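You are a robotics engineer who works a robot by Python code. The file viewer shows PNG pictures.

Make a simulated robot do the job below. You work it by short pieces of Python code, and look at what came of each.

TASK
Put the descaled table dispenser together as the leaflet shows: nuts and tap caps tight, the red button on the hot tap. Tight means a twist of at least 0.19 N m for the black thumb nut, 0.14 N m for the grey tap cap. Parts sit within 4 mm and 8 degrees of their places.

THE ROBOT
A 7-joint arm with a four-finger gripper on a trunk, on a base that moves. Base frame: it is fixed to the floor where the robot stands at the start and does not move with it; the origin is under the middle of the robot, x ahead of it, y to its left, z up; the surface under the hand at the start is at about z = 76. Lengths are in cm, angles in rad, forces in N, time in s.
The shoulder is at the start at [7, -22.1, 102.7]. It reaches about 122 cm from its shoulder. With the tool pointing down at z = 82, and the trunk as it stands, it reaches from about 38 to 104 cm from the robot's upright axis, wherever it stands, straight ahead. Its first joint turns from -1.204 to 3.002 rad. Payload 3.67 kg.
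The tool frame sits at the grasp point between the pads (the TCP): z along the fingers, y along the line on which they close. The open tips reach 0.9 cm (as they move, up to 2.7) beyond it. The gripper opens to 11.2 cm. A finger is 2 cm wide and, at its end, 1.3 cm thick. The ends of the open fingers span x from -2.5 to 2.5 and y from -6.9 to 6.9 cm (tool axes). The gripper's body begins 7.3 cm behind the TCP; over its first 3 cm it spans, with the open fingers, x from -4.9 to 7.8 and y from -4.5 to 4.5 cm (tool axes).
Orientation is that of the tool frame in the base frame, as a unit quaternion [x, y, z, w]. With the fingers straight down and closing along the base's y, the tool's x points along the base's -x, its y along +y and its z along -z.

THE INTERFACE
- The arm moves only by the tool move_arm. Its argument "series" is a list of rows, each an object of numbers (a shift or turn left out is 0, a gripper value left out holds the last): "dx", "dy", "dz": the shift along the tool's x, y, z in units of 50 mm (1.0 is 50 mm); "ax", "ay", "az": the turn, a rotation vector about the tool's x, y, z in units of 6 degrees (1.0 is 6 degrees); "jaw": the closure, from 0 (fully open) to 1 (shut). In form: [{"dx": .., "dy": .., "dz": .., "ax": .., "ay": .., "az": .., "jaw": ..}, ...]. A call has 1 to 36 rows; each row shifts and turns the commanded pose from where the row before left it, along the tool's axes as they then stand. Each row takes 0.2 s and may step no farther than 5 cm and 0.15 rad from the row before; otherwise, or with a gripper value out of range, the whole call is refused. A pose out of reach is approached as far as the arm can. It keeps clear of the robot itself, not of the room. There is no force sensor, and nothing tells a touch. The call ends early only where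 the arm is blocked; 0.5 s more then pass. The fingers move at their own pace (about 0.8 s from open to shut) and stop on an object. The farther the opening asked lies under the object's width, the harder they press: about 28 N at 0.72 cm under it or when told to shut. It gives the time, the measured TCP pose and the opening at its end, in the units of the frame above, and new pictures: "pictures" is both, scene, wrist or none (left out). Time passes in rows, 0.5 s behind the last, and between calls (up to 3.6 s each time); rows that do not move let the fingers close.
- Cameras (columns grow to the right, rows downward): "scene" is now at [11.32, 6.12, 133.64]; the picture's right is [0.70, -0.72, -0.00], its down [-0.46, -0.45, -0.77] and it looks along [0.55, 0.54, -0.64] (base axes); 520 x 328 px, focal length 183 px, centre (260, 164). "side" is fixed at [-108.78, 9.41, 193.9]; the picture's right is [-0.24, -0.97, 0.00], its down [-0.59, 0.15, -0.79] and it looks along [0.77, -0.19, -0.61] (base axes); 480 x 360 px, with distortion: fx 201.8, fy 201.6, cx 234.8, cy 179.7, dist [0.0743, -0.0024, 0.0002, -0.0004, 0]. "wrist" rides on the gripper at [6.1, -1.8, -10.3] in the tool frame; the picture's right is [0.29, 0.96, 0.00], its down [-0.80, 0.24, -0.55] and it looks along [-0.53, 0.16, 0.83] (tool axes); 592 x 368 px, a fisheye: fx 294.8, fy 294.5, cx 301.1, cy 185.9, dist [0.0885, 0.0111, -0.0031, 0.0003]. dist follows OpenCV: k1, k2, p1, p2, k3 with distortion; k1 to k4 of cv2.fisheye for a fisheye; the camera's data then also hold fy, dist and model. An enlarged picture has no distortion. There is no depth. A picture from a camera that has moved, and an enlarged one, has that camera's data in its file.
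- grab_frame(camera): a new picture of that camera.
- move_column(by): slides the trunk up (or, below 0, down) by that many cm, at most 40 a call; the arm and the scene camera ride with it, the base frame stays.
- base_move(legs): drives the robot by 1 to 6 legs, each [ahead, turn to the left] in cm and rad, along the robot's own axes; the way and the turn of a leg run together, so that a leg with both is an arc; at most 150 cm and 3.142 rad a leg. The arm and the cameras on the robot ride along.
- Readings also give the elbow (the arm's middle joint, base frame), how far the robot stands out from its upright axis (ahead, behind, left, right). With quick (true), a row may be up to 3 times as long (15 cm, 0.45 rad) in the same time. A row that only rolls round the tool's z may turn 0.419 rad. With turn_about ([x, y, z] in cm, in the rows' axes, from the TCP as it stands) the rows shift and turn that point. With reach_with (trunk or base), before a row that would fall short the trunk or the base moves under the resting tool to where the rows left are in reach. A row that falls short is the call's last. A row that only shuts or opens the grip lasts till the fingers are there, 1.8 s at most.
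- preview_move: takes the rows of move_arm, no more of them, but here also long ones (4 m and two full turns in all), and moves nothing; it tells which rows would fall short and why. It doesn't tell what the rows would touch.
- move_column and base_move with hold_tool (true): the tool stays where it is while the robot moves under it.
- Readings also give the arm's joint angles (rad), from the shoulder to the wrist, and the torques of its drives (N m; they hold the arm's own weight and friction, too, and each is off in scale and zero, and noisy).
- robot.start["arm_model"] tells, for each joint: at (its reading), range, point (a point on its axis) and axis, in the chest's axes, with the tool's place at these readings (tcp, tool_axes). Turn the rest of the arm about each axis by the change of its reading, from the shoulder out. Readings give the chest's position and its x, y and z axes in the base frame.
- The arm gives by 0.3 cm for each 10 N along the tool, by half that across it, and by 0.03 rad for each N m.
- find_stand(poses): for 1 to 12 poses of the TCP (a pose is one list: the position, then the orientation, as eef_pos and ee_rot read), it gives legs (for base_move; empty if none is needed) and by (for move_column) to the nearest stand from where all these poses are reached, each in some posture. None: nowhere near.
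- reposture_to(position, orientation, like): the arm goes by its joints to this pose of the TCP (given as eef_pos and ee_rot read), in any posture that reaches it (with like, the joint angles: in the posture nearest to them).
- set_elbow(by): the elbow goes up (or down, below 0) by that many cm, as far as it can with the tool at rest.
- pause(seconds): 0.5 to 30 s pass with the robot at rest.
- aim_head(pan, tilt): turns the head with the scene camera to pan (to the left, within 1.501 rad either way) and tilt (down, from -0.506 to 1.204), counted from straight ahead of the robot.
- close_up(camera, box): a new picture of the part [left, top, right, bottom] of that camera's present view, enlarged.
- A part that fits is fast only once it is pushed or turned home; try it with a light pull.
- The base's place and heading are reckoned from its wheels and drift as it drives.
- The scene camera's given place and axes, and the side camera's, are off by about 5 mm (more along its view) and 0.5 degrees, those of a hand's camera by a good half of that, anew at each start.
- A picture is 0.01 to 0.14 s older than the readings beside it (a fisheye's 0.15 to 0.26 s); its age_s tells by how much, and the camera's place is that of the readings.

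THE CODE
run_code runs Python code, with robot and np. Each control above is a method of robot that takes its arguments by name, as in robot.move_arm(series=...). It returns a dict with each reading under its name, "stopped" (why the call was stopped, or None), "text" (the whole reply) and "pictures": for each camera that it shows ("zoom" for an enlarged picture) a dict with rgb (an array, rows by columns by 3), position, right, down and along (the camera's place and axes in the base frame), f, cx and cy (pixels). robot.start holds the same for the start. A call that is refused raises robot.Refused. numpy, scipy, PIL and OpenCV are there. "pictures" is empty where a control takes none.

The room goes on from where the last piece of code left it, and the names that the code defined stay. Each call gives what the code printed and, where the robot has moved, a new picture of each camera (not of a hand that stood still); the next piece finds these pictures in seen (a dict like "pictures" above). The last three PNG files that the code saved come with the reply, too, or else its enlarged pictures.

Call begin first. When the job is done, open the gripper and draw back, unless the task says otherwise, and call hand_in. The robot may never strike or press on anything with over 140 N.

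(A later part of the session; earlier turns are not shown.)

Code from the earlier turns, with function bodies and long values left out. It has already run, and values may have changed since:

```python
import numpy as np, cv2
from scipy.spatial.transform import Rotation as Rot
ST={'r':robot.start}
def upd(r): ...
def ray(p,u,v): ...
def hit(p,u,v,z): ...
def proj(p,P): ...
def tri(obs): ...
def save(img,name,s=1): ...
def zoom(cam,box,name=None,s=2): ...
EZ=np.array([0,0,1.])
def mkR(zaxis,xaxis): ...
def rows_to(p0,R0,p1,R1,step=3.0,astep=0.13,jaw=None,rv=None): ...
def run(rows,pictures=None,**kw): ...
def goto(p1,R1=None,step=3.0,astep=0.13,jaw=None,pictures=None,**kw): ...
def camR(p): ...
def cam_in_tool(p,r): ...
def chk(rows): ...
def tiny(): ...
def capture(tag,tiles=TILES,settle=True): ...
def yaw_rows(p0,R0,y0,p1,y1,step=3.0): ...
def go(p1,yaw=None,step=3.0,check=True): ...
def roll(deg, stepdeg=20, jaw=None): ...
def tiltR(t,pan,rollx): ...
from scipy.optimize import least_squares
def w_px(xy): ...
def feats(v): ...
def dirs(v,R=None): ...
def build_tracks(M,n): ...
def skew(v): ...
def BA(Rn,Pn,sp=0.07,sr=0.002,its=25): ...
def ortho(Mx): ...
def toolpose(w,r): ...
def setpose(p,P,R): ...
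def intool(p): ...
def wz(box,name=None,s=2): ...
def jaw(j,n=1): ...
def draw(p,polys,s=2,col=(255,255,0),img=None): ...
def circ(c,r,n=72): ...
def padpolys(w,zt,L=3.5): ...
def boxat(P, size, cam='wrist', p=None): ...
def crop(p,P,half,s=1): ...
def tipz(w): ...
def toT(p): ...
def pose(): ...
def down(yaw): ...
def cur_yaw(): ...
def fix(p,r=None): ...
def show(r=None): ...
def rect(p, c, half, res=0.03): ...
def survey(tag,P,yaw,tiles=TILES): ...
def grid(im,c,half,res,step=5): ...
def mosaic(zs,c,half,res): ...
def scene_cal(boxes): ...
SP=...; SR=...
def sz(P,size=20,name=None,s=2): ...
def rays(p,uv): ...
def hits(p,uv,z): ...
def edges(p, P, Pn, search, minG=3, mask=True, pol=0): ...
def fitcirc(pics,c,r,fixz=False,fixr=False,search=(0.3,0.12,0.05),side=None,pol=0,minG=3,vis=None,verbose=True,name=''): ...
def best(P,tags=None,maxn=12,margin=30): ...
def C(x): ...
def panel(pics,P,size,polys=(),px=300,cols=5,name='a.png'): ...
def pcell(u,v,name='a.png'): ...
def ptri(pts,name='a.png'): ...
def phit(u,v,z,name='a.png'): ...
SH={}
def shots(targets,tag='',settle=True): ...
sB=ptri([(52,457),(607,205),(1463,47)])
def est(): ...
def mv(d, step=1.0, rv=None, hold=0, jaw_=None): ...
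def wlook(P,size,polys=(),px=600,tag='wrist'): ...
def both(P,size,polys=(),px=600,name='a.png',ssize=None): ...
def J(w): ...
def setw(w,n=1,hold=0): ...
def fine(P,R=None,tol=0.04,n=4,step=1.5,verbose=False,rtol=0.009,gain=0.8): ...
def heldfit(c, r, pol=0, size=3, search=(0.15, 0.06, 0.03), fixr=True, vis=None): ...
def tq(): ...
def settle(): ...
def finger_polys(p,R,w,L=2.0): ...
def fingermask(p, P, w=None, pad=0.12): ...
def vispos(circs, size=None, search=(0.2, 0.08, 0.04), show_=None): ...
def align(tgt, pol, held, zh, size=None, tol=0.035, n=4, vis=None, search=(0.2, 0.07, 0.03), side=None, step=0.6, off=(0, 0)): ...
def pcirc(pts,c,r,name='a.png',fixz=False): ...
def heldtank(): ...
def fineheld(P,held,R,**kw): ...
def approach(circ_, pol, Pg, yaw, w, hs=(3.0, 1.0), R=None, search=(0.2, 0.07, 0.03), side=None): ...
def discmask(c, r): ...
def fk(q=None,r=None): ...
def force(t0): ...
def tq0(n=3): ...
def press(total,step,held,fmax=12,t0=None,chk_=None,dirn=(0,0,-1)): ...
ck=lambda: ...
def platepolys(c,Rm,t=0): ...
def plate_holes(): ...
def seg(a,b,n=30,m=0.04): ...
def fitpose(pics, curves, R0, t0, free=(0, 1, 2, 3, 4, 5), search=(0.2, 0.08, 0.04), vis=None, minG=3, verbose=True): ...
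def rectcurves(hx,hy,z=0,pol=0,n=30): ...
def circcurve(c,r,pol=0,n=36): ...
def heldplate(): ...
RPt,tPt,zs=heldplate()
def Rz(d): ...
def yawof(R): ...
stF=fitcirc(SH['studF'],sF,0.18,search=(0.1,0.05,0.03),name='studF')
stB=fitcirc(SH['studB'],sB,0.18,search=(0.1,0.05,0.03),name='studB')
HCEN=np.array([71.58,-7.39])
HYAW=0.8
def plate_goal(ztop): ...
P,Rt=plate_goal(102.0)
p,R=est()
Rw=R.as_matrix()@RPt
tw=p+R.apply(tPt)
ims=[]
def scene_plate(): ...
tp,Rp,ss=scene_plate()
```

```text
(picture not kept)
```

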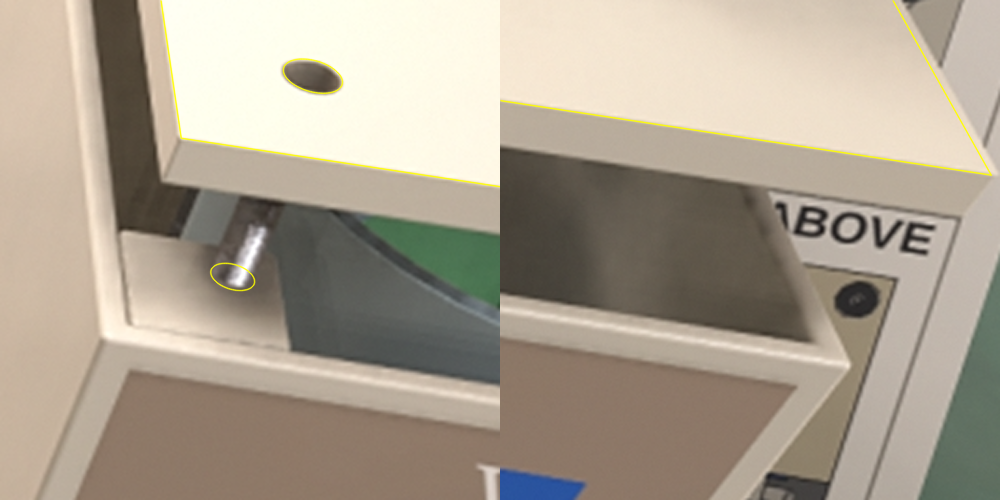

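```python
tiny();t0=tq0();mv([-0.14,-0.04,-0.35],0.2);tp,Rp,ss=scene_plate()
def ckp():
    x,z=heldfit(np.array([5.59,12.69,1.825]),0.385,size=2.5,fixr=False,pol=1,search=(0.25,0.08,0.03));return x[:2]
HELD=tPt+[0,0,0.8]
press(0.8,0.2,HELD,fmax=3,t0=t0,chk_=ckp);
```

```text
model [ 71.438  -7.391 101.601] 0.8856128395877358 scene [ 71.557  -7.282 101.601] 1.2439613737769866
  cmd 0.20 [ 71.529  -7.394 100.516] lag -0.08 F [-0.2  0.  -0.1] [ 5.586 12.693]
  cmd 0.40 [ 71.491  -7.419 100.38 ] lag -0.02 F [ 0.4 -0.1  0.2] [ 5.587 12.69 ]
  cmd 0.60 [ 71.561  -7.449 100.169] lag -0.03 F [-0.1  0.4  1.1] [ 5.587 12.691]
  cmd 0.80 [71.464 -7.42  99.99 ] lag -0.01 F [ 1.2 -0.  -0.8] [ 5.587 12.688]
at 390 s; pictures: scene, wrist, side, t.png
```

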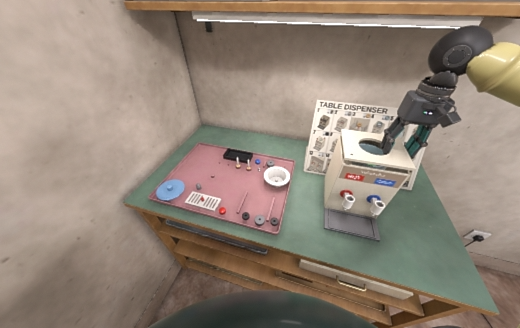

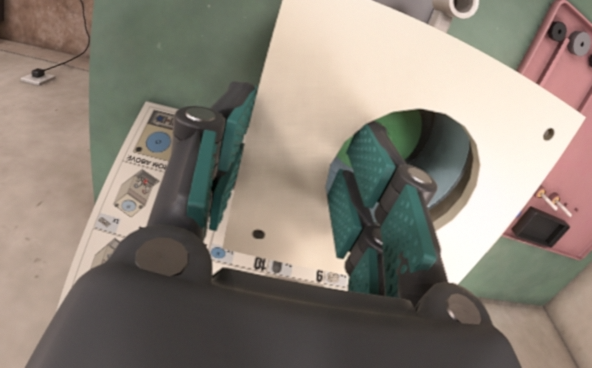

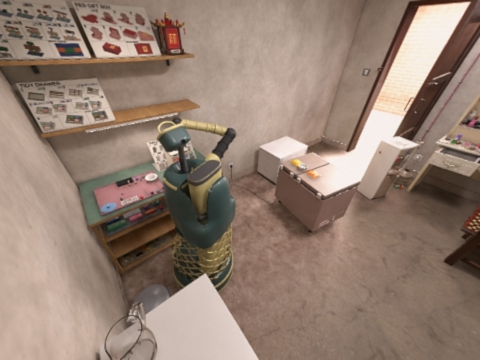

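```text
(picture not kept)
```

```python
tiny();press(2.0,0.25,HELD,fmax=4,t0=t0,chk_=ckp)
z1=wlook([65.9,-0.8,99.8],4);z2=wlook([77.3,-13.9,99.8],4)
save(np.hstack([panel([z1],[65.9,-0.8,99.8],4,px=350,name=None),panel([z2],[77.3,-13.9,99.8],4,px=350,name=None)]),'a.png')
```

```text
cmd 0.25 [71.522 -7.361 99.852] lag 0.11 F [-0.2  0.3 -0.1] [ 5.587 12.688]
  cmd 0.50 [71.598 -7.436 99.608] lag 0.12 F [-0.4  0.1 -0.3] [ 5.586 12.694]
  cmd 0.75 [71.591 -7.419 99.321] lag 0.08 F [0.  0.  1.4] [ 5.578 12.721]
  cmd 1.00 [71.485 -7.535 99.042] lag 0.05 F [-0.2 -0.3  0.3] [ 5.584 12.715]
  cmd 1.25 [71.616 -7.391 98.869] lag 0.13 F [-0.5 -0.4  2.3] [ 5.585 12.717]
  cmd 1.50 [71.566 -7.434 98.538] lag 0.05 F [-0.3  0.3  1.3] [ 5.579 12.722]
  cmd 1.75 [71.512 -7.45  98.447] lag 0.21 F [-0.5  0.1  1.7] [ 5.582 12.721]
  cmd 2.00 [71.43  -7.462 98.422] lag 0.43 F [-0.4 -2.   9.9] [ 5.582 12.722]
at 395 s; pictures: scene, wrist, side, t.png, a.png
```

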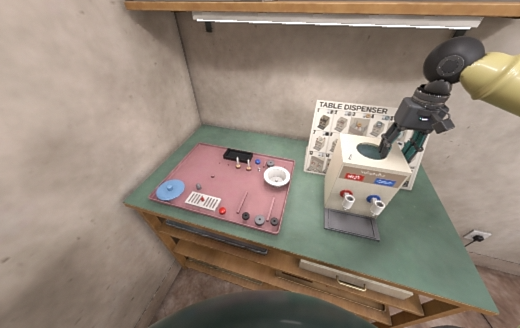

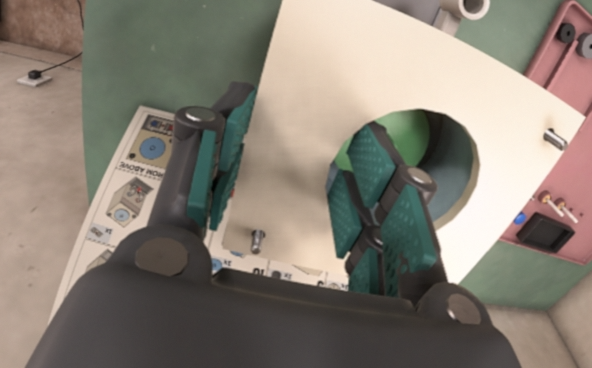

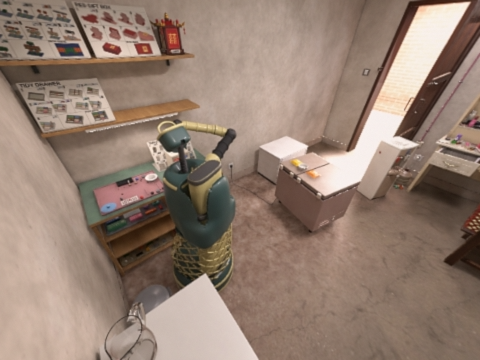

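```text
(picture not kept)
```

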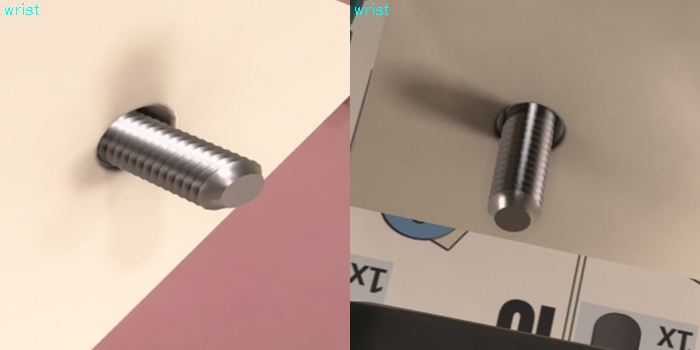

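```python
tiny();mv([0,0,0.28]);setw(6.2,3,1);mv([0,0,4],1);go([66,-2,107],0);go([56,18,100],0);setw(11.2)
s=sz([66,-7,97],26,'b.png',1.5)
NT=dict(nutA=([53.2,26.8,77.6],5),nutB=([53.6,16.9,77.6],5),capF=([53.1,21.8,77.6],6),red=([53.1,35.7,77.4],5),nuts=([53.3,22,77.5],16))
for i,(P,y) in enumerate([([53,22,88],0),([55,26,88],80),([58,22,88],170)]):
    go(P,y);o=shots(NT,'N%d'%i);print(list(o))
a=panel(SH['nutA']+SH['capF'][:2],[53.2,26.8,77.6],5,px=330,name=None,cols=5)[:,:990]
b=panel(SH['nutB'],[53.6,16.9,77.6],5,px=330,name=None)
c=panel(SH['capF'],[53.1,21.8,77.6],5,px=330,name=None)
d=np.vstack([cv2.resize(sz(P,6)['rgb'],(523,330)) for P in([53.2,26.8,77.2],[53.6,16.9,77.2],[53.1,21.8,77.2])])
save(np.hstack([np.vstack([a,b,c]),d]),'a.png')
```

```text
['nutA', 'nutB', 'capF', 'red', 'nuts']
['nutA', 'capF', 'red', 'nuts']
['nutA', 'nutB', 'capF', 'nuts']
Traceback (most recent call last):
  File "code73", line 11, in <module>
    save(np.hstack([np.vstack([a,b,c]),d]),'a.png')
                    ~~~~~~~~~^^^^^^^^^
ValueError: all the input array dimensions except for the concatenation axis must match exactly, but along dimension 1, the array at index 0 has size 990 and the array at index 1 has size 660
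at 411 s; pictures: scene, wrist, side, t.png, b.png
```

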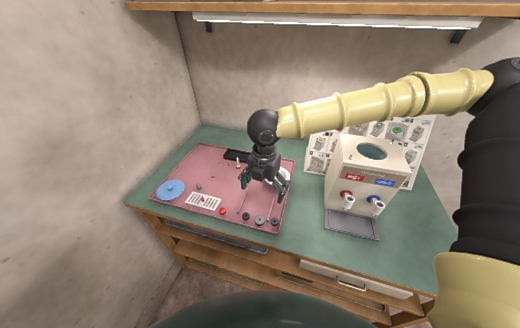

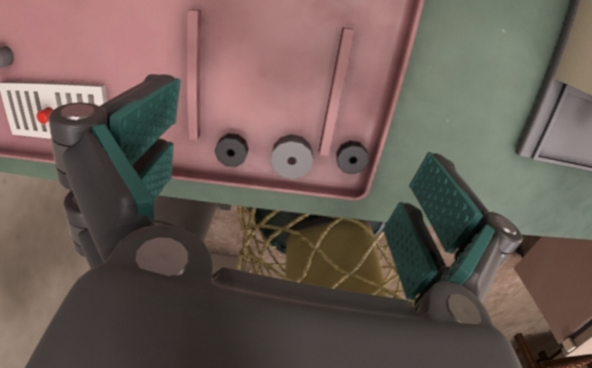

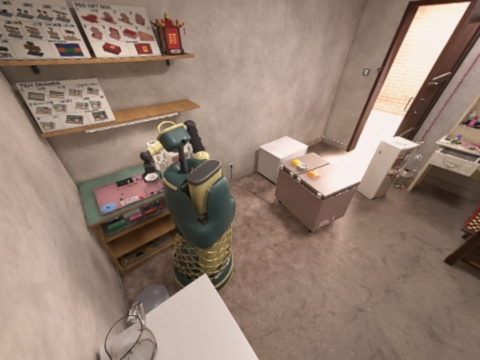

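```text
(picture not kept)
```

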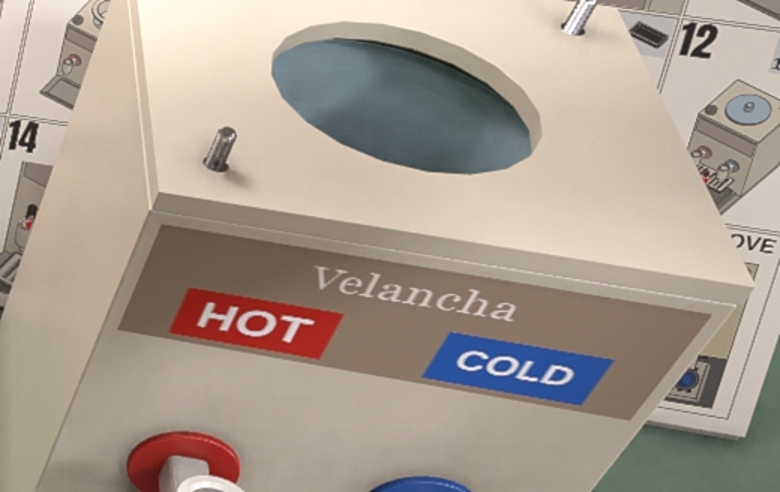

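```python
def polycurves(N,a,z=0,pol=0,n=10):
    # flats at apothem a, the first facing +x
    out=[];h=a*np.tan(np.pi/N)
    for k in range(N):
        Rk=Rz(360*k/N);P=seg([a,-h,z],[a,h,z],n,0.15)@Rk.T;out.append((P,P*[1.1,1.1,1],pol))
    return out
def polyline(N,a,c,yaw):
    an=np.radians(yaw)+(np.arange(N+1)+.5)*2*np.pi/N;return np.array(c)+a/np.cos(np.pi/N)*np.c_[np.cos(an),np.sin(an),0*an]
def fitpoly(pics,N,c,r,vis=None,fixz=False,name=''):
    x=fitcirc(pics,c,r,fixz=fixz,search=(0.2,0.08),vis=vis,verbose=False);E=[]
    for p in pics:
        P=circ(x[:3],x[3],180)[:-1];uv,ok=edges(p,P,x[:3]+(P-x[:3])*1.05,0.07)
        if vis: ok&=vis(p,P)
        E.append((p,uv[ok]))
    def f(y):
        Q=np.vstack([hits(p,uv,x[2] if fixz else y[2])[:,:2]-y[:2] for p,uv in E]);an=np.arctan2(Q[:,1],Q[:,0])-y[4]
        return np.linalg.norm(Q,axis=1)*np.cos((an+np.pi/N)%(2*np.pi/N)-np.pi/N)-y[3]
    s=min((least_squares(f,np.r_[x[:3],x[3]*0.98,a0],loss='cauchy',f_scale=0.015) for a0 in np.arange(4)*np.pi/2/N),key=lambda s:s.cost)
    y=s.x.copy();y[4]=(np.degrees(y[4])+180/N)%(360/N)-180/N;print(name,y,'cost',round(s.cost*1e3,1),'inl %.2f'%(np.abs(s.fun)<0.02).mean());return y
ims=[];PARTS={}
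for k,c,r,N in(('nutA',[53.2,26.8,77.7],1.25,10),('nutB',[53.7,16.9,77.7],1.25,10),('capF',[53.1,21.8,77.7],1.7,12)):
    ps=SH[k]+best(c,['A'])[:4];h=fitcirc(ps,c,0.33,search=(0.3,0.1,0.04),name=k+' hole',pol=1)
    y=fitpoly(ps,N,h[:3],r,name=k);PARTS[k]=y;s=sz(c,6);s['tag']='scene'
    ims.append(panel(ps[:3]+[s],y[:3],5,[polyline(N,y[3],y[:3],y[4]),C(h)],px=330,name=None))
save(np.vstack(ims),'a.png')
```

```text
nutA hole c [53.235 26.87  77.894] r 0.353 n 7 603 inl 0.91
nutA [53.234 26.871 77.95   1.259  0.777] cost 137.6 inl 0.60
nutB hole c [53.779 16.987 77.846] r 0.341 n 6 530 inl 0.86
nutB [53.808 17.043 77.951  1.253 -1.634] cost 124.0 inl 0.57
capF hole c [53.093 21.912 77.878] r 0.361 n 7 559 inl 0.91
capF [53.093 21.906 77.861  1.679 -5.604] cost 109.6 inl 0.71
at 411 s; pictures: a.png
```

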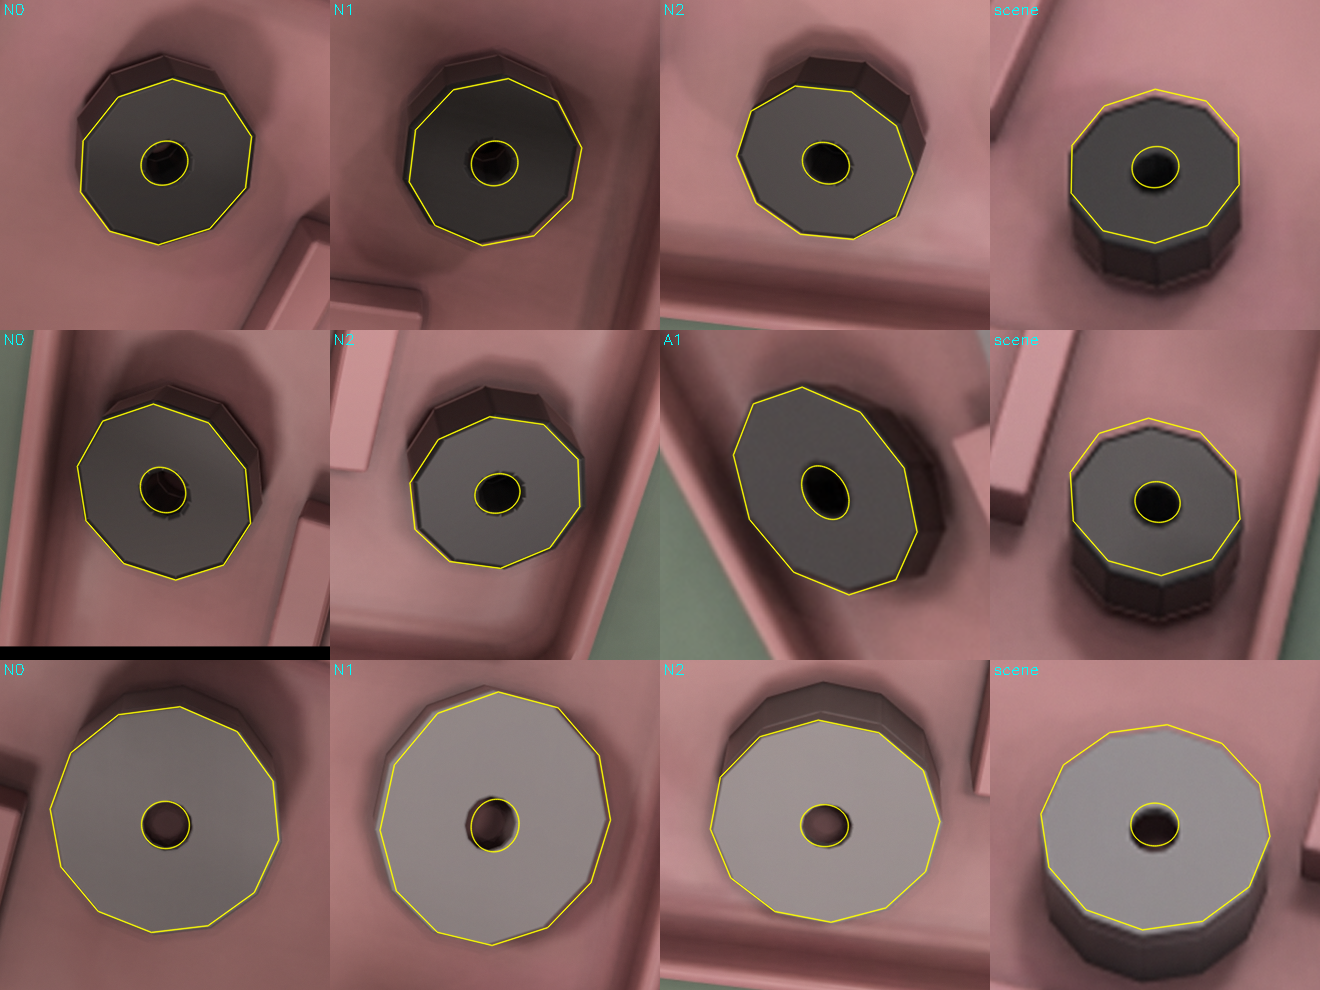

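```python
tiny();go([60,24,104],20)
def tiltR(t,pan,rollx):
    t=np.radians(t);pan=np.radians(pan); h=np.array([np.cos(pan),np.sin(pan),0])
    return mkR(h*np.sin(t)-EZ*np.cos(t),h*np.cos(t)+EZ*np.sin(t))*Rot.from_rotvec([0,0,np.radians(rollx)])
p0,R0=pose();rows=rows_to(p0,R0,[72,24,112],tiltR(80,0,180))
if chk(rows): run(rows);settle()
show();print(ST['r']['elbow'])
wl=fix(zoom('wrist',[100,20,500,280]));save(wl['rgb'],'a.png',1.6)
sl=setpose(zoom('scene',[330,0,480,60]),SP,SR);save(sl['rgb'],'b.png',2)
```

```text
t 419.5 T [ 72.051  23.913 112.02 ] yaw -0.4 z [ 0.985 -0.001 -0.171] w 11.15 q [ 2.705  0.297  0.778  2.36  -2.155 -1.485  2.339] stop None
[50.2, 8.29, 147.26]
at 420 s; pictures: scene, wrist, side, t.png, a.png, b.png
```

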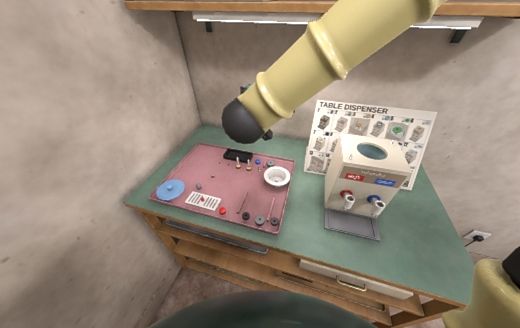

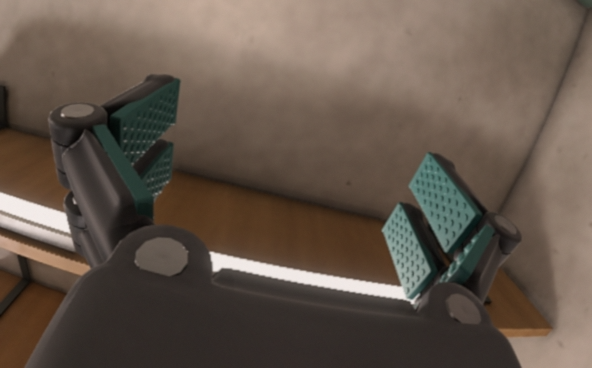

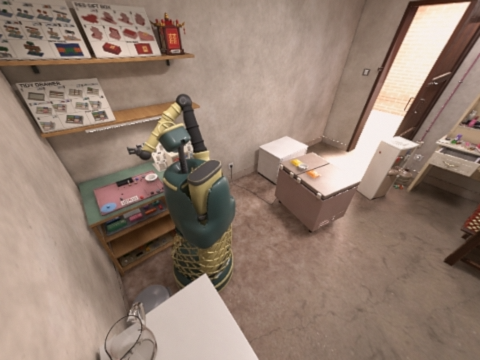

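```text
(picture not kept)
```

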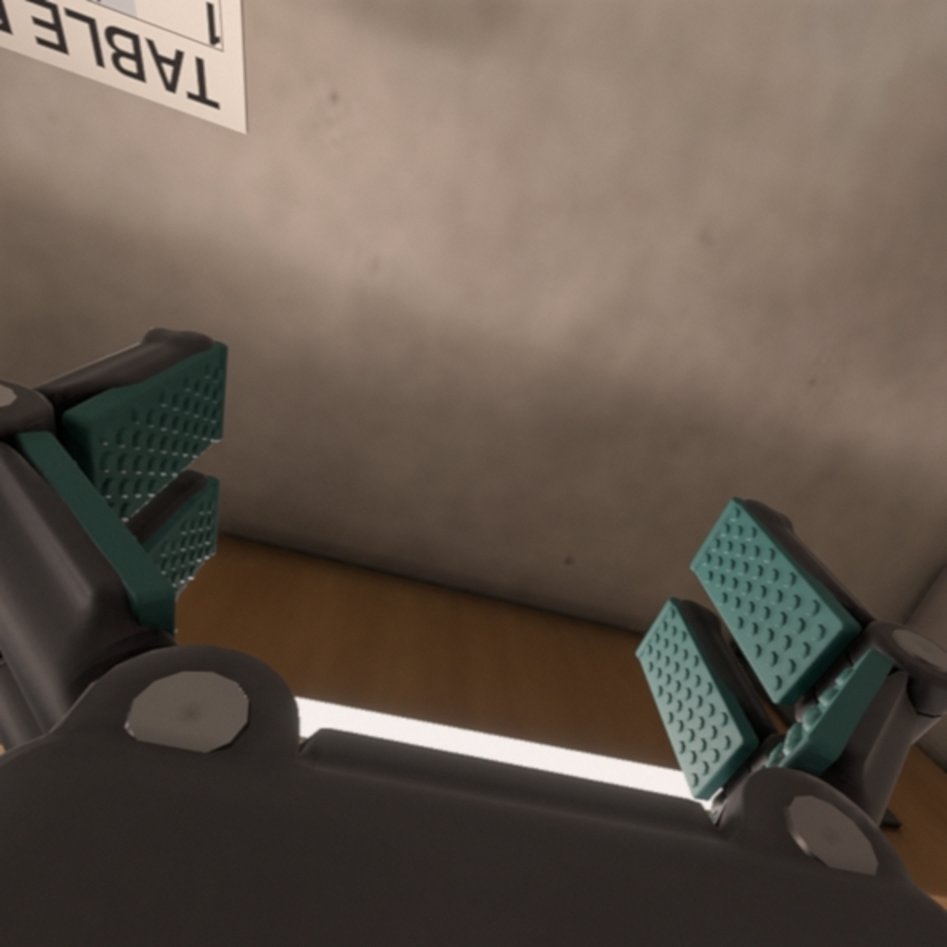

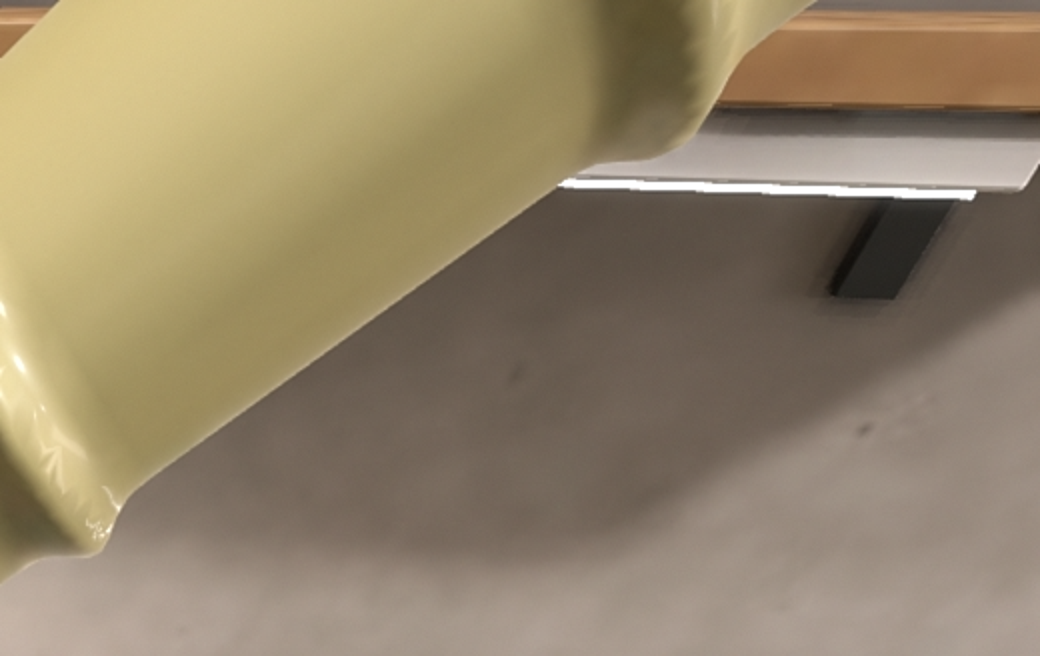

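```python
wl=fix(zoom('wrist',[0,170,110,300]));save(wl['rgb'],'a.png',1.2)
P,pts,axs=fk();print(pts[5],axs[5])
s=sz(pts[5],34);a_=np.linspace(0,2*np.pi,60);d=pts[5]-SP;d/=np.linalg.norm(d);u=np.cross(d,EZ);u/=np.linalg.norm(u);v=np.cross(d,u)
save(draw(s,[pts[5]+r_*(np.outer(np.cos(a_),u)+np.outer(np.sin(a_),v)) for r_ in(4,5,6)]+[np.array([pts[5]-6*axs[5],pts[5]+6*axs[5]])],1.5),'b.png')
```

```text
[ 50.368  23.854 115.791] [0.127 0.694 0.709]
at 420 s; pictures: a.png, b.png
```

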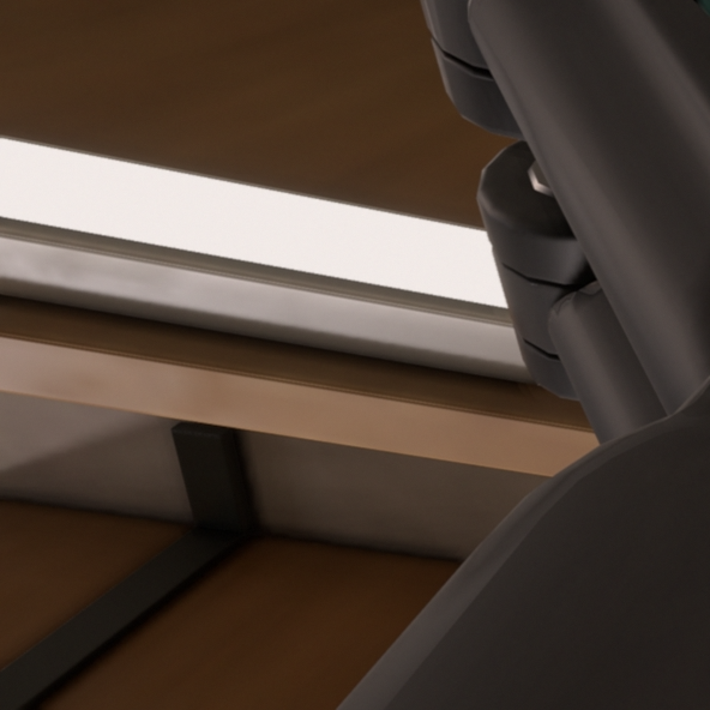

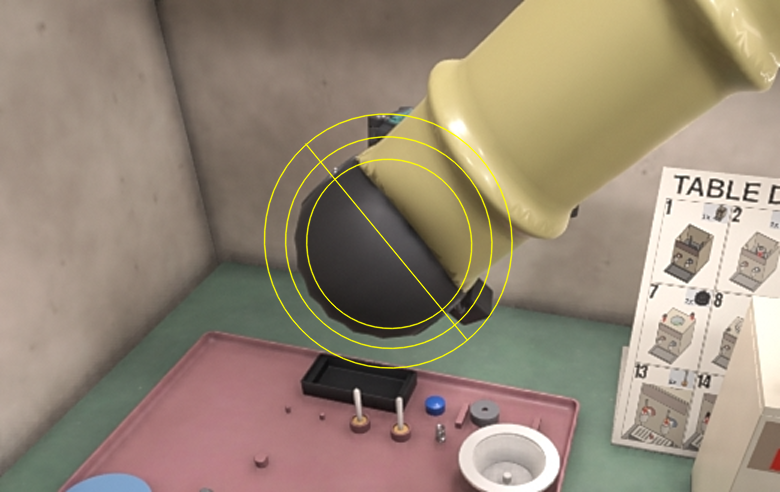

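```python
tiny()
def plane(p,a,b):
    o,d1=ray(p,*a);_,d2=ray(p,*b);n=np.cross(d1,d2);return n/np.linalg.norm(n),o
def edge(wa,wb,sa,sb):
    n1,o1=plane(wl,np.array(wa)/1.2,np.array(wb)/1.2);n2,o2=plane(sl,np.array(sa)/2,np.array(sb)/2)
    return [np.linalg.solve(np.array([n1,n2,[0,1,0]]),[n1@o1,n2@o2,l]) for l in(-14,0,14)]
print('shelf bottom',edge((0,336),(590,432),(725,102),(1035,111)))
print('shelf top',edge((0,390),(555,477),(790,27),(1035,33)))
print('lamp bottom',edge((0,236),(510,325),(600,176),(1020,189)))
```

```text
shelf bottom [array([ 80.571, -14.   , 130.089]), array([ 80.947,   0.   , 130.209]), array([ 81.323,  14.   , 130.329])]
shelf top [array([ 80.648, -14.   , 131.845]), array([ 81.038,   0.   , 132.042]), array([ 81.428,  14.   , 132.239])]
lamp bottom [array([ 81.556, -14.   , 128.128]), array([ 81.903,   0.   , 128.133]), array([ 82.25 ,  14.   , 128.137])]
at 420 s; pictures: t.png
```

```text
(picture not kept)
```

```python
tiny();p0,R0=pose();rows=rows_to(p0,R0,[62,24,104],down(0))
if chk(rows): run(rows)
go([56,24,92],0);show()
c=[53.5,22.5,77.4];half=(5.5,9.5);res=0.02
def topview(ps,c,half,polys,res=0.02):
    ims=[]
    for p in ps:
        im=grid(rect(p,c,half,res),c,half,res,2)
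        for P in polys:
            uv=np.c_[(c[1]+half[1]-P[:,1])/res,(c[0]+half[0]-P[:,0])/res];cv2.polylines(im,[np.round(uv*16).astype(np.int32)],False,(255,255,0),1,cv2.LINE_AA,4)
        ims.append(im)
    return ims
fp=finger_polys(np.array([53.234,26.871,80]),down(0),2.75)+finger_polys(np.array([53.8,17.02,80]),down(106),2.75)
save(np.vstack(topview([SH['nuts'][0],SH['nuts'][2]],c,half,fp)),'a.png')
```

```text
t 424.3 T [55.772 23.915 92.2  ] yaw -0.3 z [-0.003 -0.003 -1.   ] w 11.15 q [ 2.375  0.527  1.     2.285 -1.068 -1.094  1.805] stop None
at 424 s; pictures: scene, wrist, side, t.png, a.png
```

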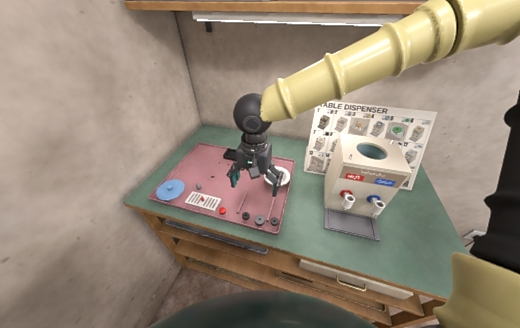

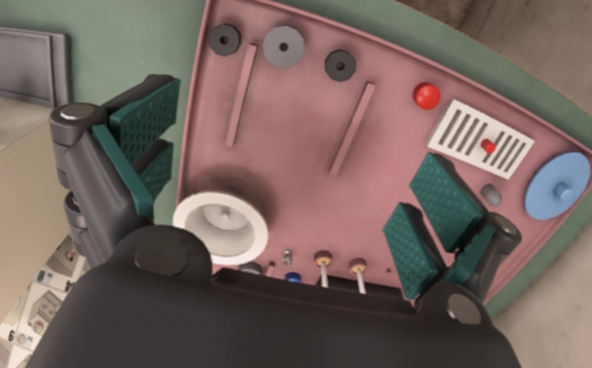

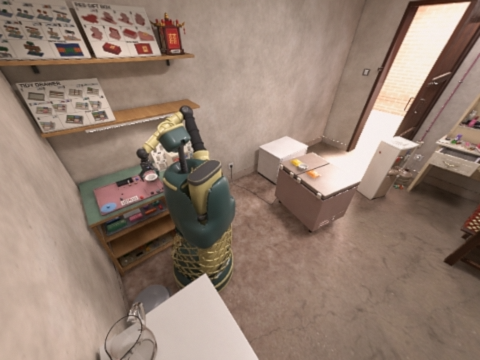

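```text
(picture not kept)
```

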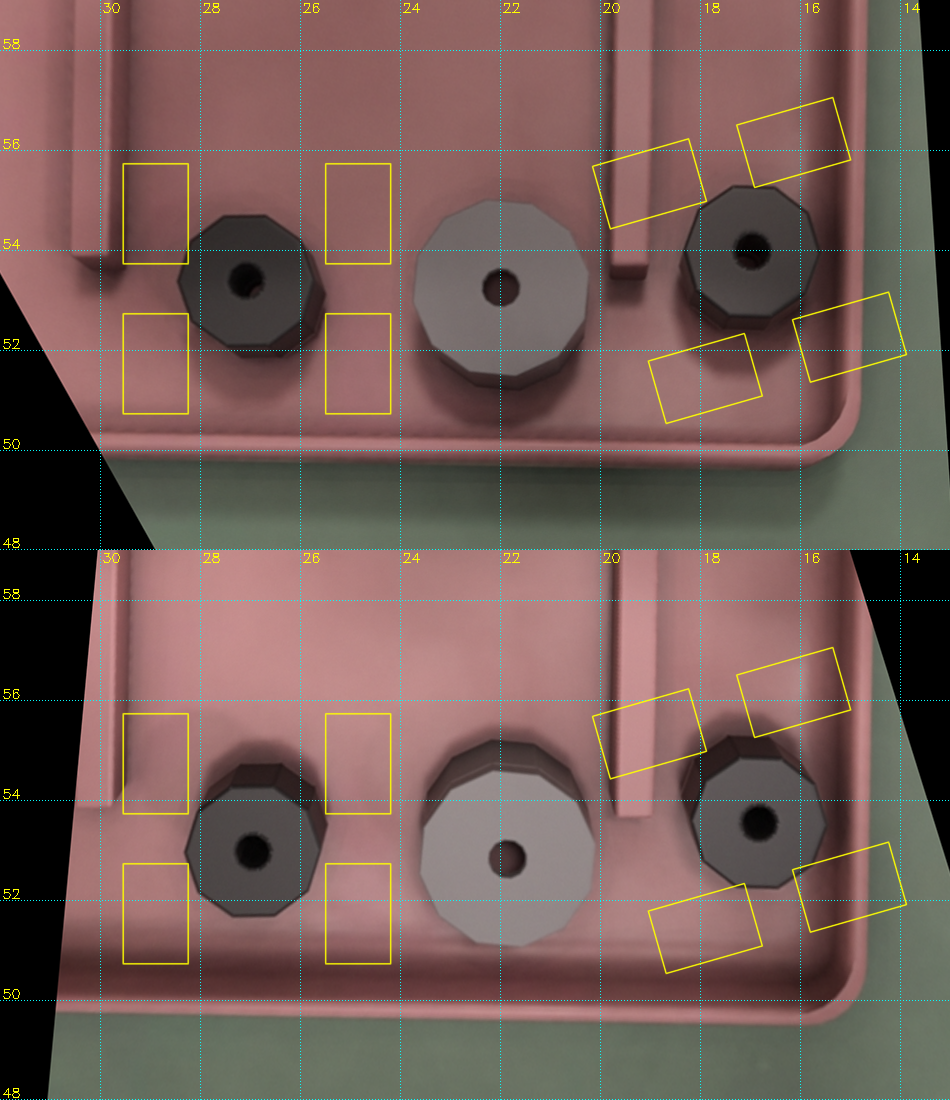

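```python
tiny();nA=np.array([53.234,26.871,77.9,0.35])
go([53.3,26.87,86],0.8);p,R=approach(nA,1,[53.25,26.87,79.55],0.8,2.8,hs=(3.5,1.4))
setw(1.55,5,2);show();p0,_=est();mv([0,0,2.5],0.5);settle()
xn,z=heldfit([0,0,p0[2]-77.9],0.35,size=4,pol=1,fixr=False);print(xn)
save(draw(z,[C(xn)],0.8),'a.png')
```

```text
fine 1 err [ 0.089  0.007 -0.012] rot [ 1.321 -1.367  1.601]
vispos [[53.263 26.919 83.062]] reading [53.166 26.872 83.062]
vispos [[53.197 26.826 81.008]] reading [53.235 26.841 81.008]
vispos [[53.334 26.927 79.491]] reading [53.283 26.823 79.491]
vispos [[53.254 26.867 79.585]] reading [53.288 26.81  79.585]
at [53.254 26.867 79.585] err [-0.004  0.003 -0.035] [44.   -1.49 14.31 -4.48  0.19 -0.33  0.02]
t 434.5 T [53.347 26.866 79.59 ] yaw 0.7 z [-0.004  0.001 -1.   ] w 2.39 q [ 2.224  0.361  0.897  2.309 -1.309 -0.895  1.998] stop None
[ 0.045 -0.018  1.687  0.389]
at 436 s; pictures: scene, wrist, side, t.png, a.png
```

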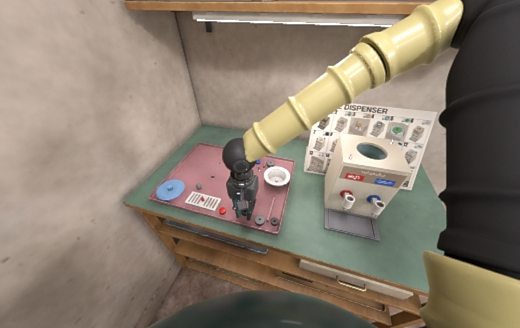

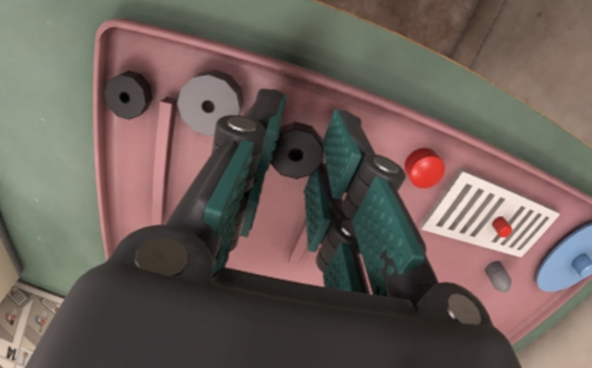

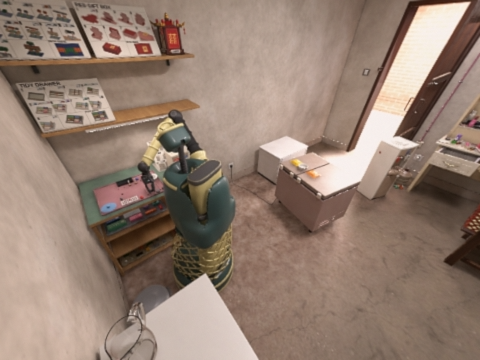

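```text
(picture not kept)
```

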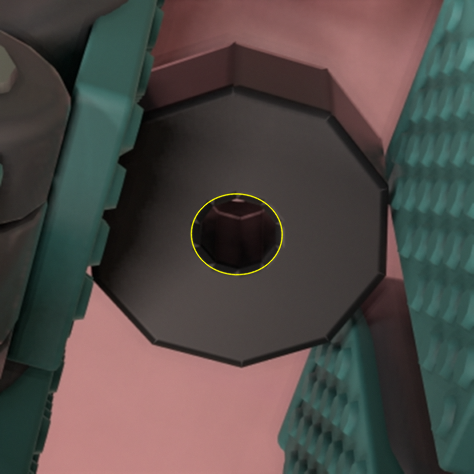

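```python
tiny();HELD=np.array([0.035,-0.015,3.19])
go([56,22,104],60);go([65.9,-0.83,107.5],200);go([65.9,-0.83,107.5],225);fineheld([65.9,-0.83,104],HELD,down(225),tol=0.1,n=2);show();settle()
PLZ=99.22;PLC2=rectcurves(7.5,8.5,n=80)
def see_plate(P,vis,t0_=None):
    z=wlook(P,11);R_,t_=fitpose([z],PLC2,Rz(HYAW),np.r_[HCEN,PLZ] if t0_ is None else t0_,free=(0,1),search=(0.2,0.07,0.04),vis=vis,verbose=False);return t_,z
nv=discmask([0,0,2.4],1.75)
z=wlook(stF[:3],3);st=fitcirc([z],[65.9,-0.83,100.62],0.2,fixz=True,fixr=True,search=(0.15,0.06,0.03),vis=nv,name='stud')
tpl,z2=see_plate([66,-0.8,PLZ],nv);print(tpl);OFFS=st[:2]-tpl[:2];print(OFFS,Rz(HYAW)@[-5.6,6.6,0])
save(np.hstack([panel([z],st[:3],3,[C(st)],px=400,name=None),panel([z2],[66,-.8,PLZ],11,platepolys(tpl,Rz(HYAW)),px=400,name=None)]),'a.png')
```

```text
fine 2 err [0.113 0.004 0.031] rot [1.34  2.247 1.034]
t 445.5 T [ 65.743  -0.878 107.16 ] yaw 224.9 z [ 0.002 -0.002 -1.   ] w 2.39 q [ 2.124  1.189  1.576  2.215 -1.084 -1.854 -2.459] stop None
Traceback (most recent call last):
  File "code80", line 8, in <module>
    z=wlook(stF[:3],3);st=fitcirc([z],[65.9,-0.83,100.62],0.2,fixz=True,fixr=True,search=(0.15,0.06,0.03),vis=nv,name='stud')
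                          ~~~~~~~^^^^^^^^^^^^^^^^^^^^^^^^^^^^^^^^^^^^^^^^^^^^^^^^^^^^^^^^^^^^^^^^^^^^^^^^^^^^^^^^^^^^^^^^^^^^
  File "code27", line 38, in fitcirc
    s=least_squares(f,x[free],loss='cauchy',f_scale=max(S/4,0.015));x[free]=s.x
  File "code27", line 37, in f
    return np.concatenate([np.linalg.norm(hits(p,uv,xx[2])[:,:2]-xx[:2],axis=1)-xx[3] for p,uv in E])
           ~~~~~~~~~~~~~~^^^^^^^^^^^^^^^^^^^^^^^^^^^^^^^^^^^^^^^^^^^^^^^^^^^^^^^^^^^^^^^^^^^^^^^^^^^^
ValueError: need at least one array to concatenate
at 446 s; pictures: scene, wrist, side, t.png
```

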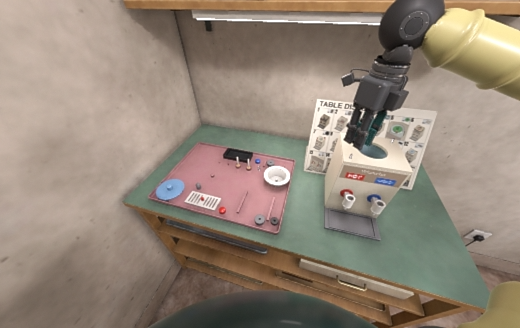

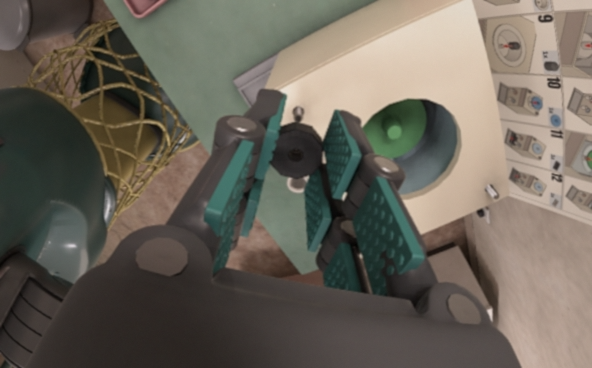

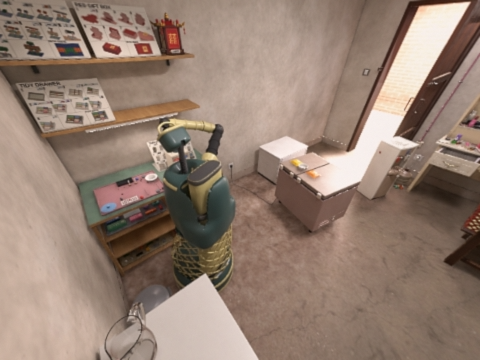

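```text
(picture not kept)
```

```python
tiny();nv=discmask([0,0,2.4],1.55)
z=wlook(stF[:3],3);st=fitcirc([z],[65.9,-0.83,100.62],0.2,fixz=True,fixr=True,search=(0.15,0.06,0.03),name='stud')
def see_plate(pts,vis,t0_=None):
    zs=[wlook(P,12) for P in pts];R_,t_=fitpose(zs,PLC2,Rz(HYAW),np.r_[HCEN,PLZ] if t0_ is None else t0_,free=(0,1),search=(0.2,0.07,0.04),vis=vis,minG=2);return t_,zs
PP=[[68,0.5,PLZ],[78,-6,PLZ],[64.5,-7,PLZ]]
tpl,zs=see_plate(PP,nv);OFFS=st[:2]-tpl[:2];print(OFFS,Rz(HYAW)@[-5.6,6.6,0])
save(np.hstack([panel([z],st[:3],3,[C(st)],px=400,name=None)]+[panel([q],P,12,platepolys(tpl,Rz(HYAW)),px=400,name=None) for q,P in zip(zs,PP)]),'a.png')
```

```text
stud c [ 65.894  -0.88  100.62 ] r 0.200 n 1 82 inl 1.00
pose [71.605 -7.424 99.22 ] n 164 inl 0.97
[-5.711  6.544] [-5.692  6.521  0.   ]
at 446 s; pictures: t.png, a.png
```

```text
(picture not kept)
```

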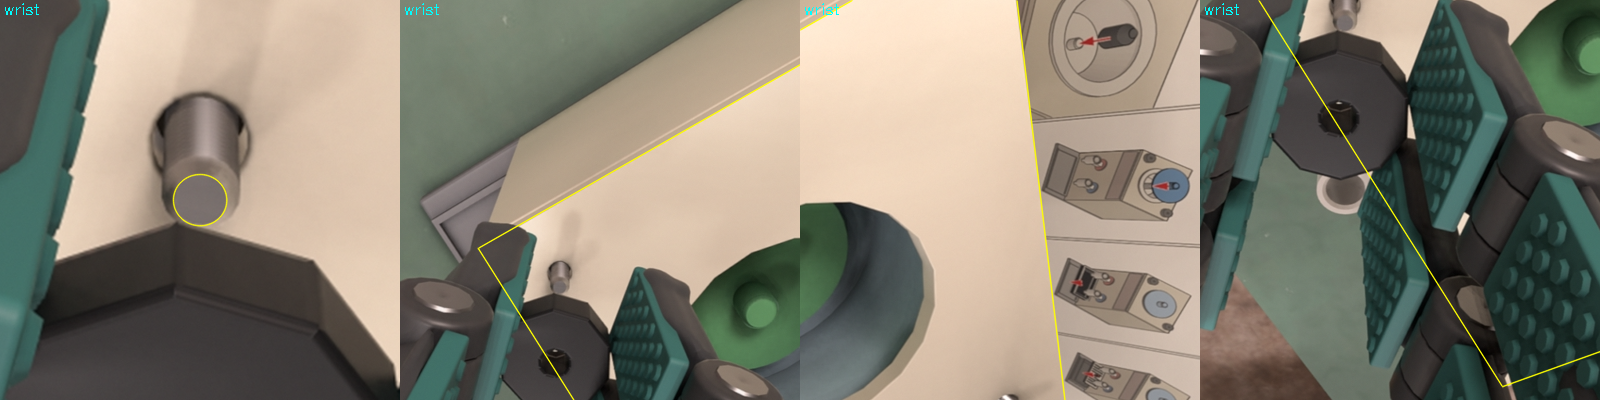

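```python
def align_fn(getxy,held,zh,tol=0.035,n=4,step=0.6):
    for i in range(n+1):
        settle();xy=getxy();p,R=est();h=p+R.apply(held);e=np.r_[xy-h[:2],zh-h[2]];print('  align',xy,'e',e)
        if (np.abs(e[:2]).max()<tol and abs(e[2])<0.12) or i==n: break
        if abs(e[2])<0.12: e[2]=0
        mv(e*np.where(np.abs(e)>0.3,1,0.85),step)
    return e
tiny();align_fn(lambda:see_plate(PP[:2],nv,tpl)[0][:2]+OFFS,HELD,100.95)
ckn=lambda:heldfit([0.045,-0.018,1.687],0.389,size=4,pol=1,fixr=False)[0][:2]
t0,lag=press(2.1,0.175,HELD,fmax=4,chk_=ckn)
p,R=est();both(p+R.apply([0,0,2.5]),6,px=450);
```

```text
pose [71.607 -7.42  99.22 ] n 164 inl 0.97
  align [65.896 -0.876] e [ 0.09  -0.039 -3.029]
pose [71.689 -7.43  99.22 ] n 176 inl 0.93
  align [65.978 -0.886] e [ 0.05   0.083 -0.048]
pose [71.603 -7.447 99.22 ] n 178 inl 0.94
  align [65.892 -0.903] e [-0.077  0.012  0.018]
pose [71.644 -7.441 99.22 ] n 173 inl 0.88
  align [65.933 -0.897] e [ 0.069 -0.024 -0.131]
pose [71.607 -7.347 99.22 ] n 178 inl 0.93
  align [65.896 -0.803] e [-0.018  0.04   0.075]
  cmd 0.17 [ 65.863  -0.904 100.708] lag 0.01 F [ 0.   0.9 -0.9] [ 0.035 -0.012]
  cmd 0.35 [ 65.961  -0.837 100.576] lag 0.05 F [-0.5 -0.1  0.3] [ 0.071 -0.019]
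  cmd 0.52 [ 65.872  -0.855 100.332] lag -0.02 F [-0.2  0.4  1.3] [ 0.036 -0.012]
  cmd 0.70 [ 65.932  -0.836 100.141] lag -0.03 F [-0.2  0.   0.8] [ 0.035 -0.012]
  cmd 0.88 [65.878 -0.898 99.953] lag -0.05 F [-0.   0.3  0.3] [ 0.036 -0.012]
  cmd 1.05 [65.951 -0.826 99.783] lag -0.04 F [ 0.4 -0.  -0.5] [ 0.036 -0.012]
  cmd 1.23 [65.993 -0.861 99.718] lag 0.07 F [-1.7  1.3  0.2] [ 0.035 -0.012]
  cmd 1.40 [65.97  -0.794 99.533] lag 0.06 F [-1.9 -0.9  1.2] [ 0.036 -0.013]
  cmd 1.58 [65.968 -0.795 99.535] lag 0.23 F [-1.8  1.6  7.6] [ 0.035 -0.01 ]
at 458 s; pictures: scene, wrist, side, t.png, a.png
```

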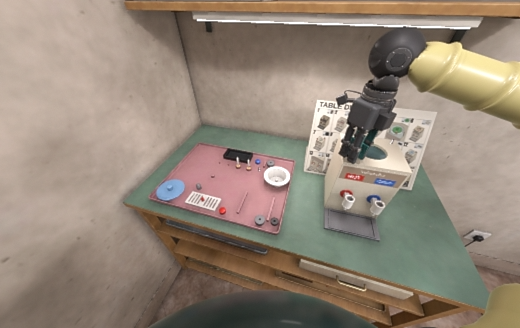

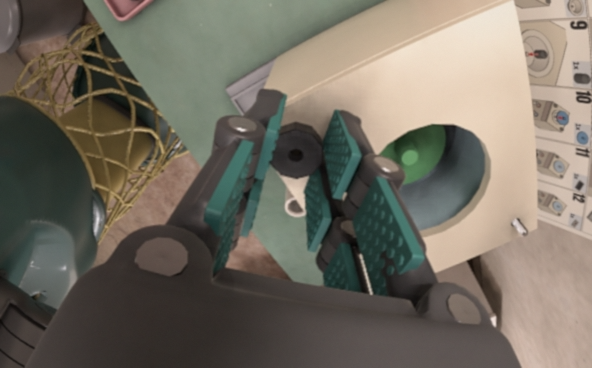

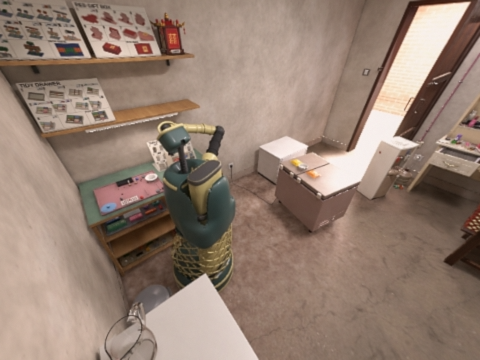

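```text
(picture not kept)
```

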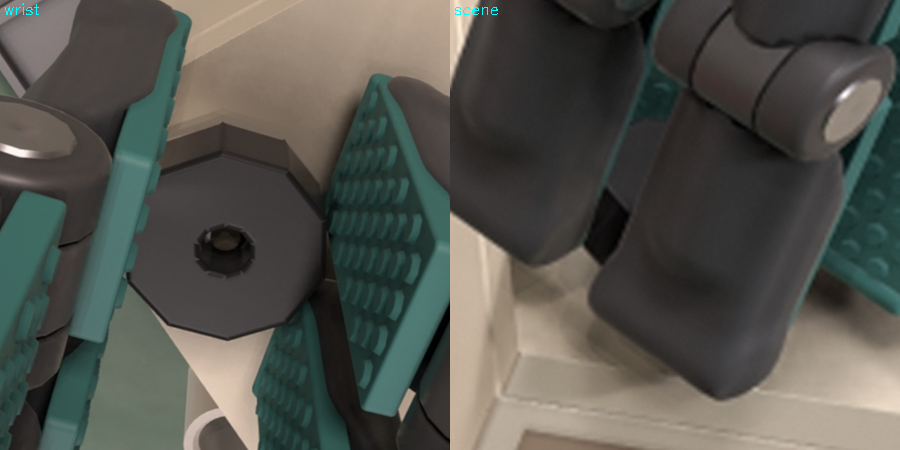

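```python
def t7(n=4):
    out=[tq()[6]]
    for i in range(n-1): settle();out.append(tq()[6])
    return float(np.mean(out))
LOG=[]
def turn(total,step,held,t0,tmax,dz=0.0,base=0.0,n=3,q7max=2.8):
    a=0
    while a<total-1e-6:
        r=run([dict(az=step/12,dz=dz/10)]*2);a+=step;T=t7(n)-base
        if T>tmax*0.7: T=t7(10)-base
        p,R=est();h=p+R.apply(held);print('  a %.0f yaw %.1f T %.3f'%(a,cur_yaw(),T),h,'w',ST['r']['gripper_width'],'q7',ST['r']['joint angles'][6]);LOG.append((cur_yaw(),T,*h))
        if T>tmax or r['stopped']: return True
        if ST['r']['joint angles'][6]>q7max: break
    return False
tiny();mv([0,0,0.06]);setw(1.95,1,1);b7=t7(16);print('base',b7)
turn(150,15,HELD,t0,0.2,dz=0.005,base=b7);print(force(t0))
```

```text
base -0.031875
  a 15 yaw 210.3 T -0.051 [65.906 -0.909 99.518] w 2.39 q7 -2.213
  a 30 yaw 195.3 T 0.002 [65.952 -0.848 99.548] w 2.39 q7 -1.948
  a 45 yaw 180.3 T 0.019 [65.966 -0.889 99.507] w 2.39 q7 -1.689
  a 60 yaw 165.2 T 0.062 [65.981 -0.881 99.535] w 2.39 q7 -1.431
  a 75 yaw 150.1 T -0.015 [65.993 -0.897 99.493] w 2.39 q7 -1.171
  a 90 yaw 135.0 T 0.002 [66.003 -0.856 99.513] w 2.39 q7 -0.908
  a 105 yaw 120.1 T 0.029 [66.01  -0.904 99.488] w 2.39 q7 -0.654
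  a 120 yaw 105.3 T 0.019 [65.946 -0.924 99.521] w 2.36 q7 -0.398
  a 135 yaw 90.3 T -0.031 [65.988 -0.966 99.561] w 2.36 q7 -0.134
  a 150 yaw 75.3 T 0.019 [65.902 -0.983 99.574] w 2.36 q7 0.122
[-0.734  0.837  3.972]
at 484 s; pictures: scene, wrist, side, t.png
```

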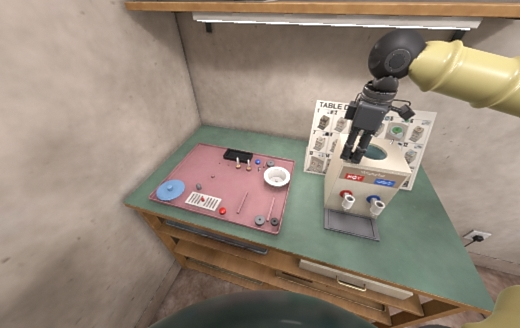

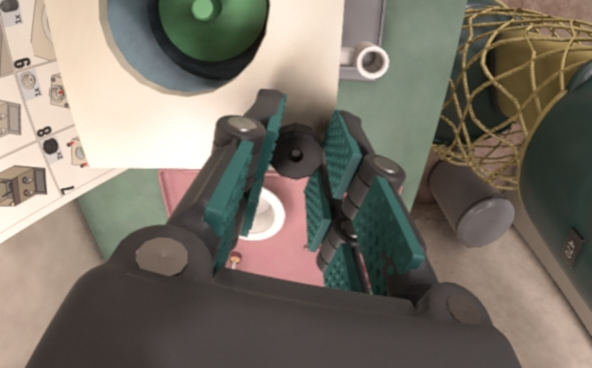

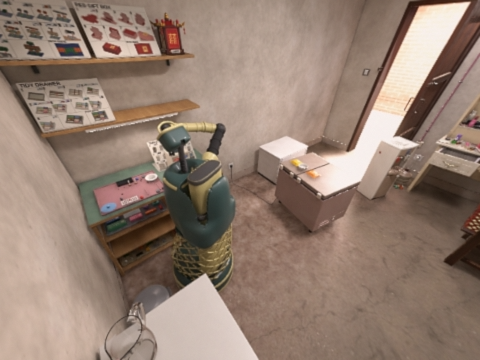

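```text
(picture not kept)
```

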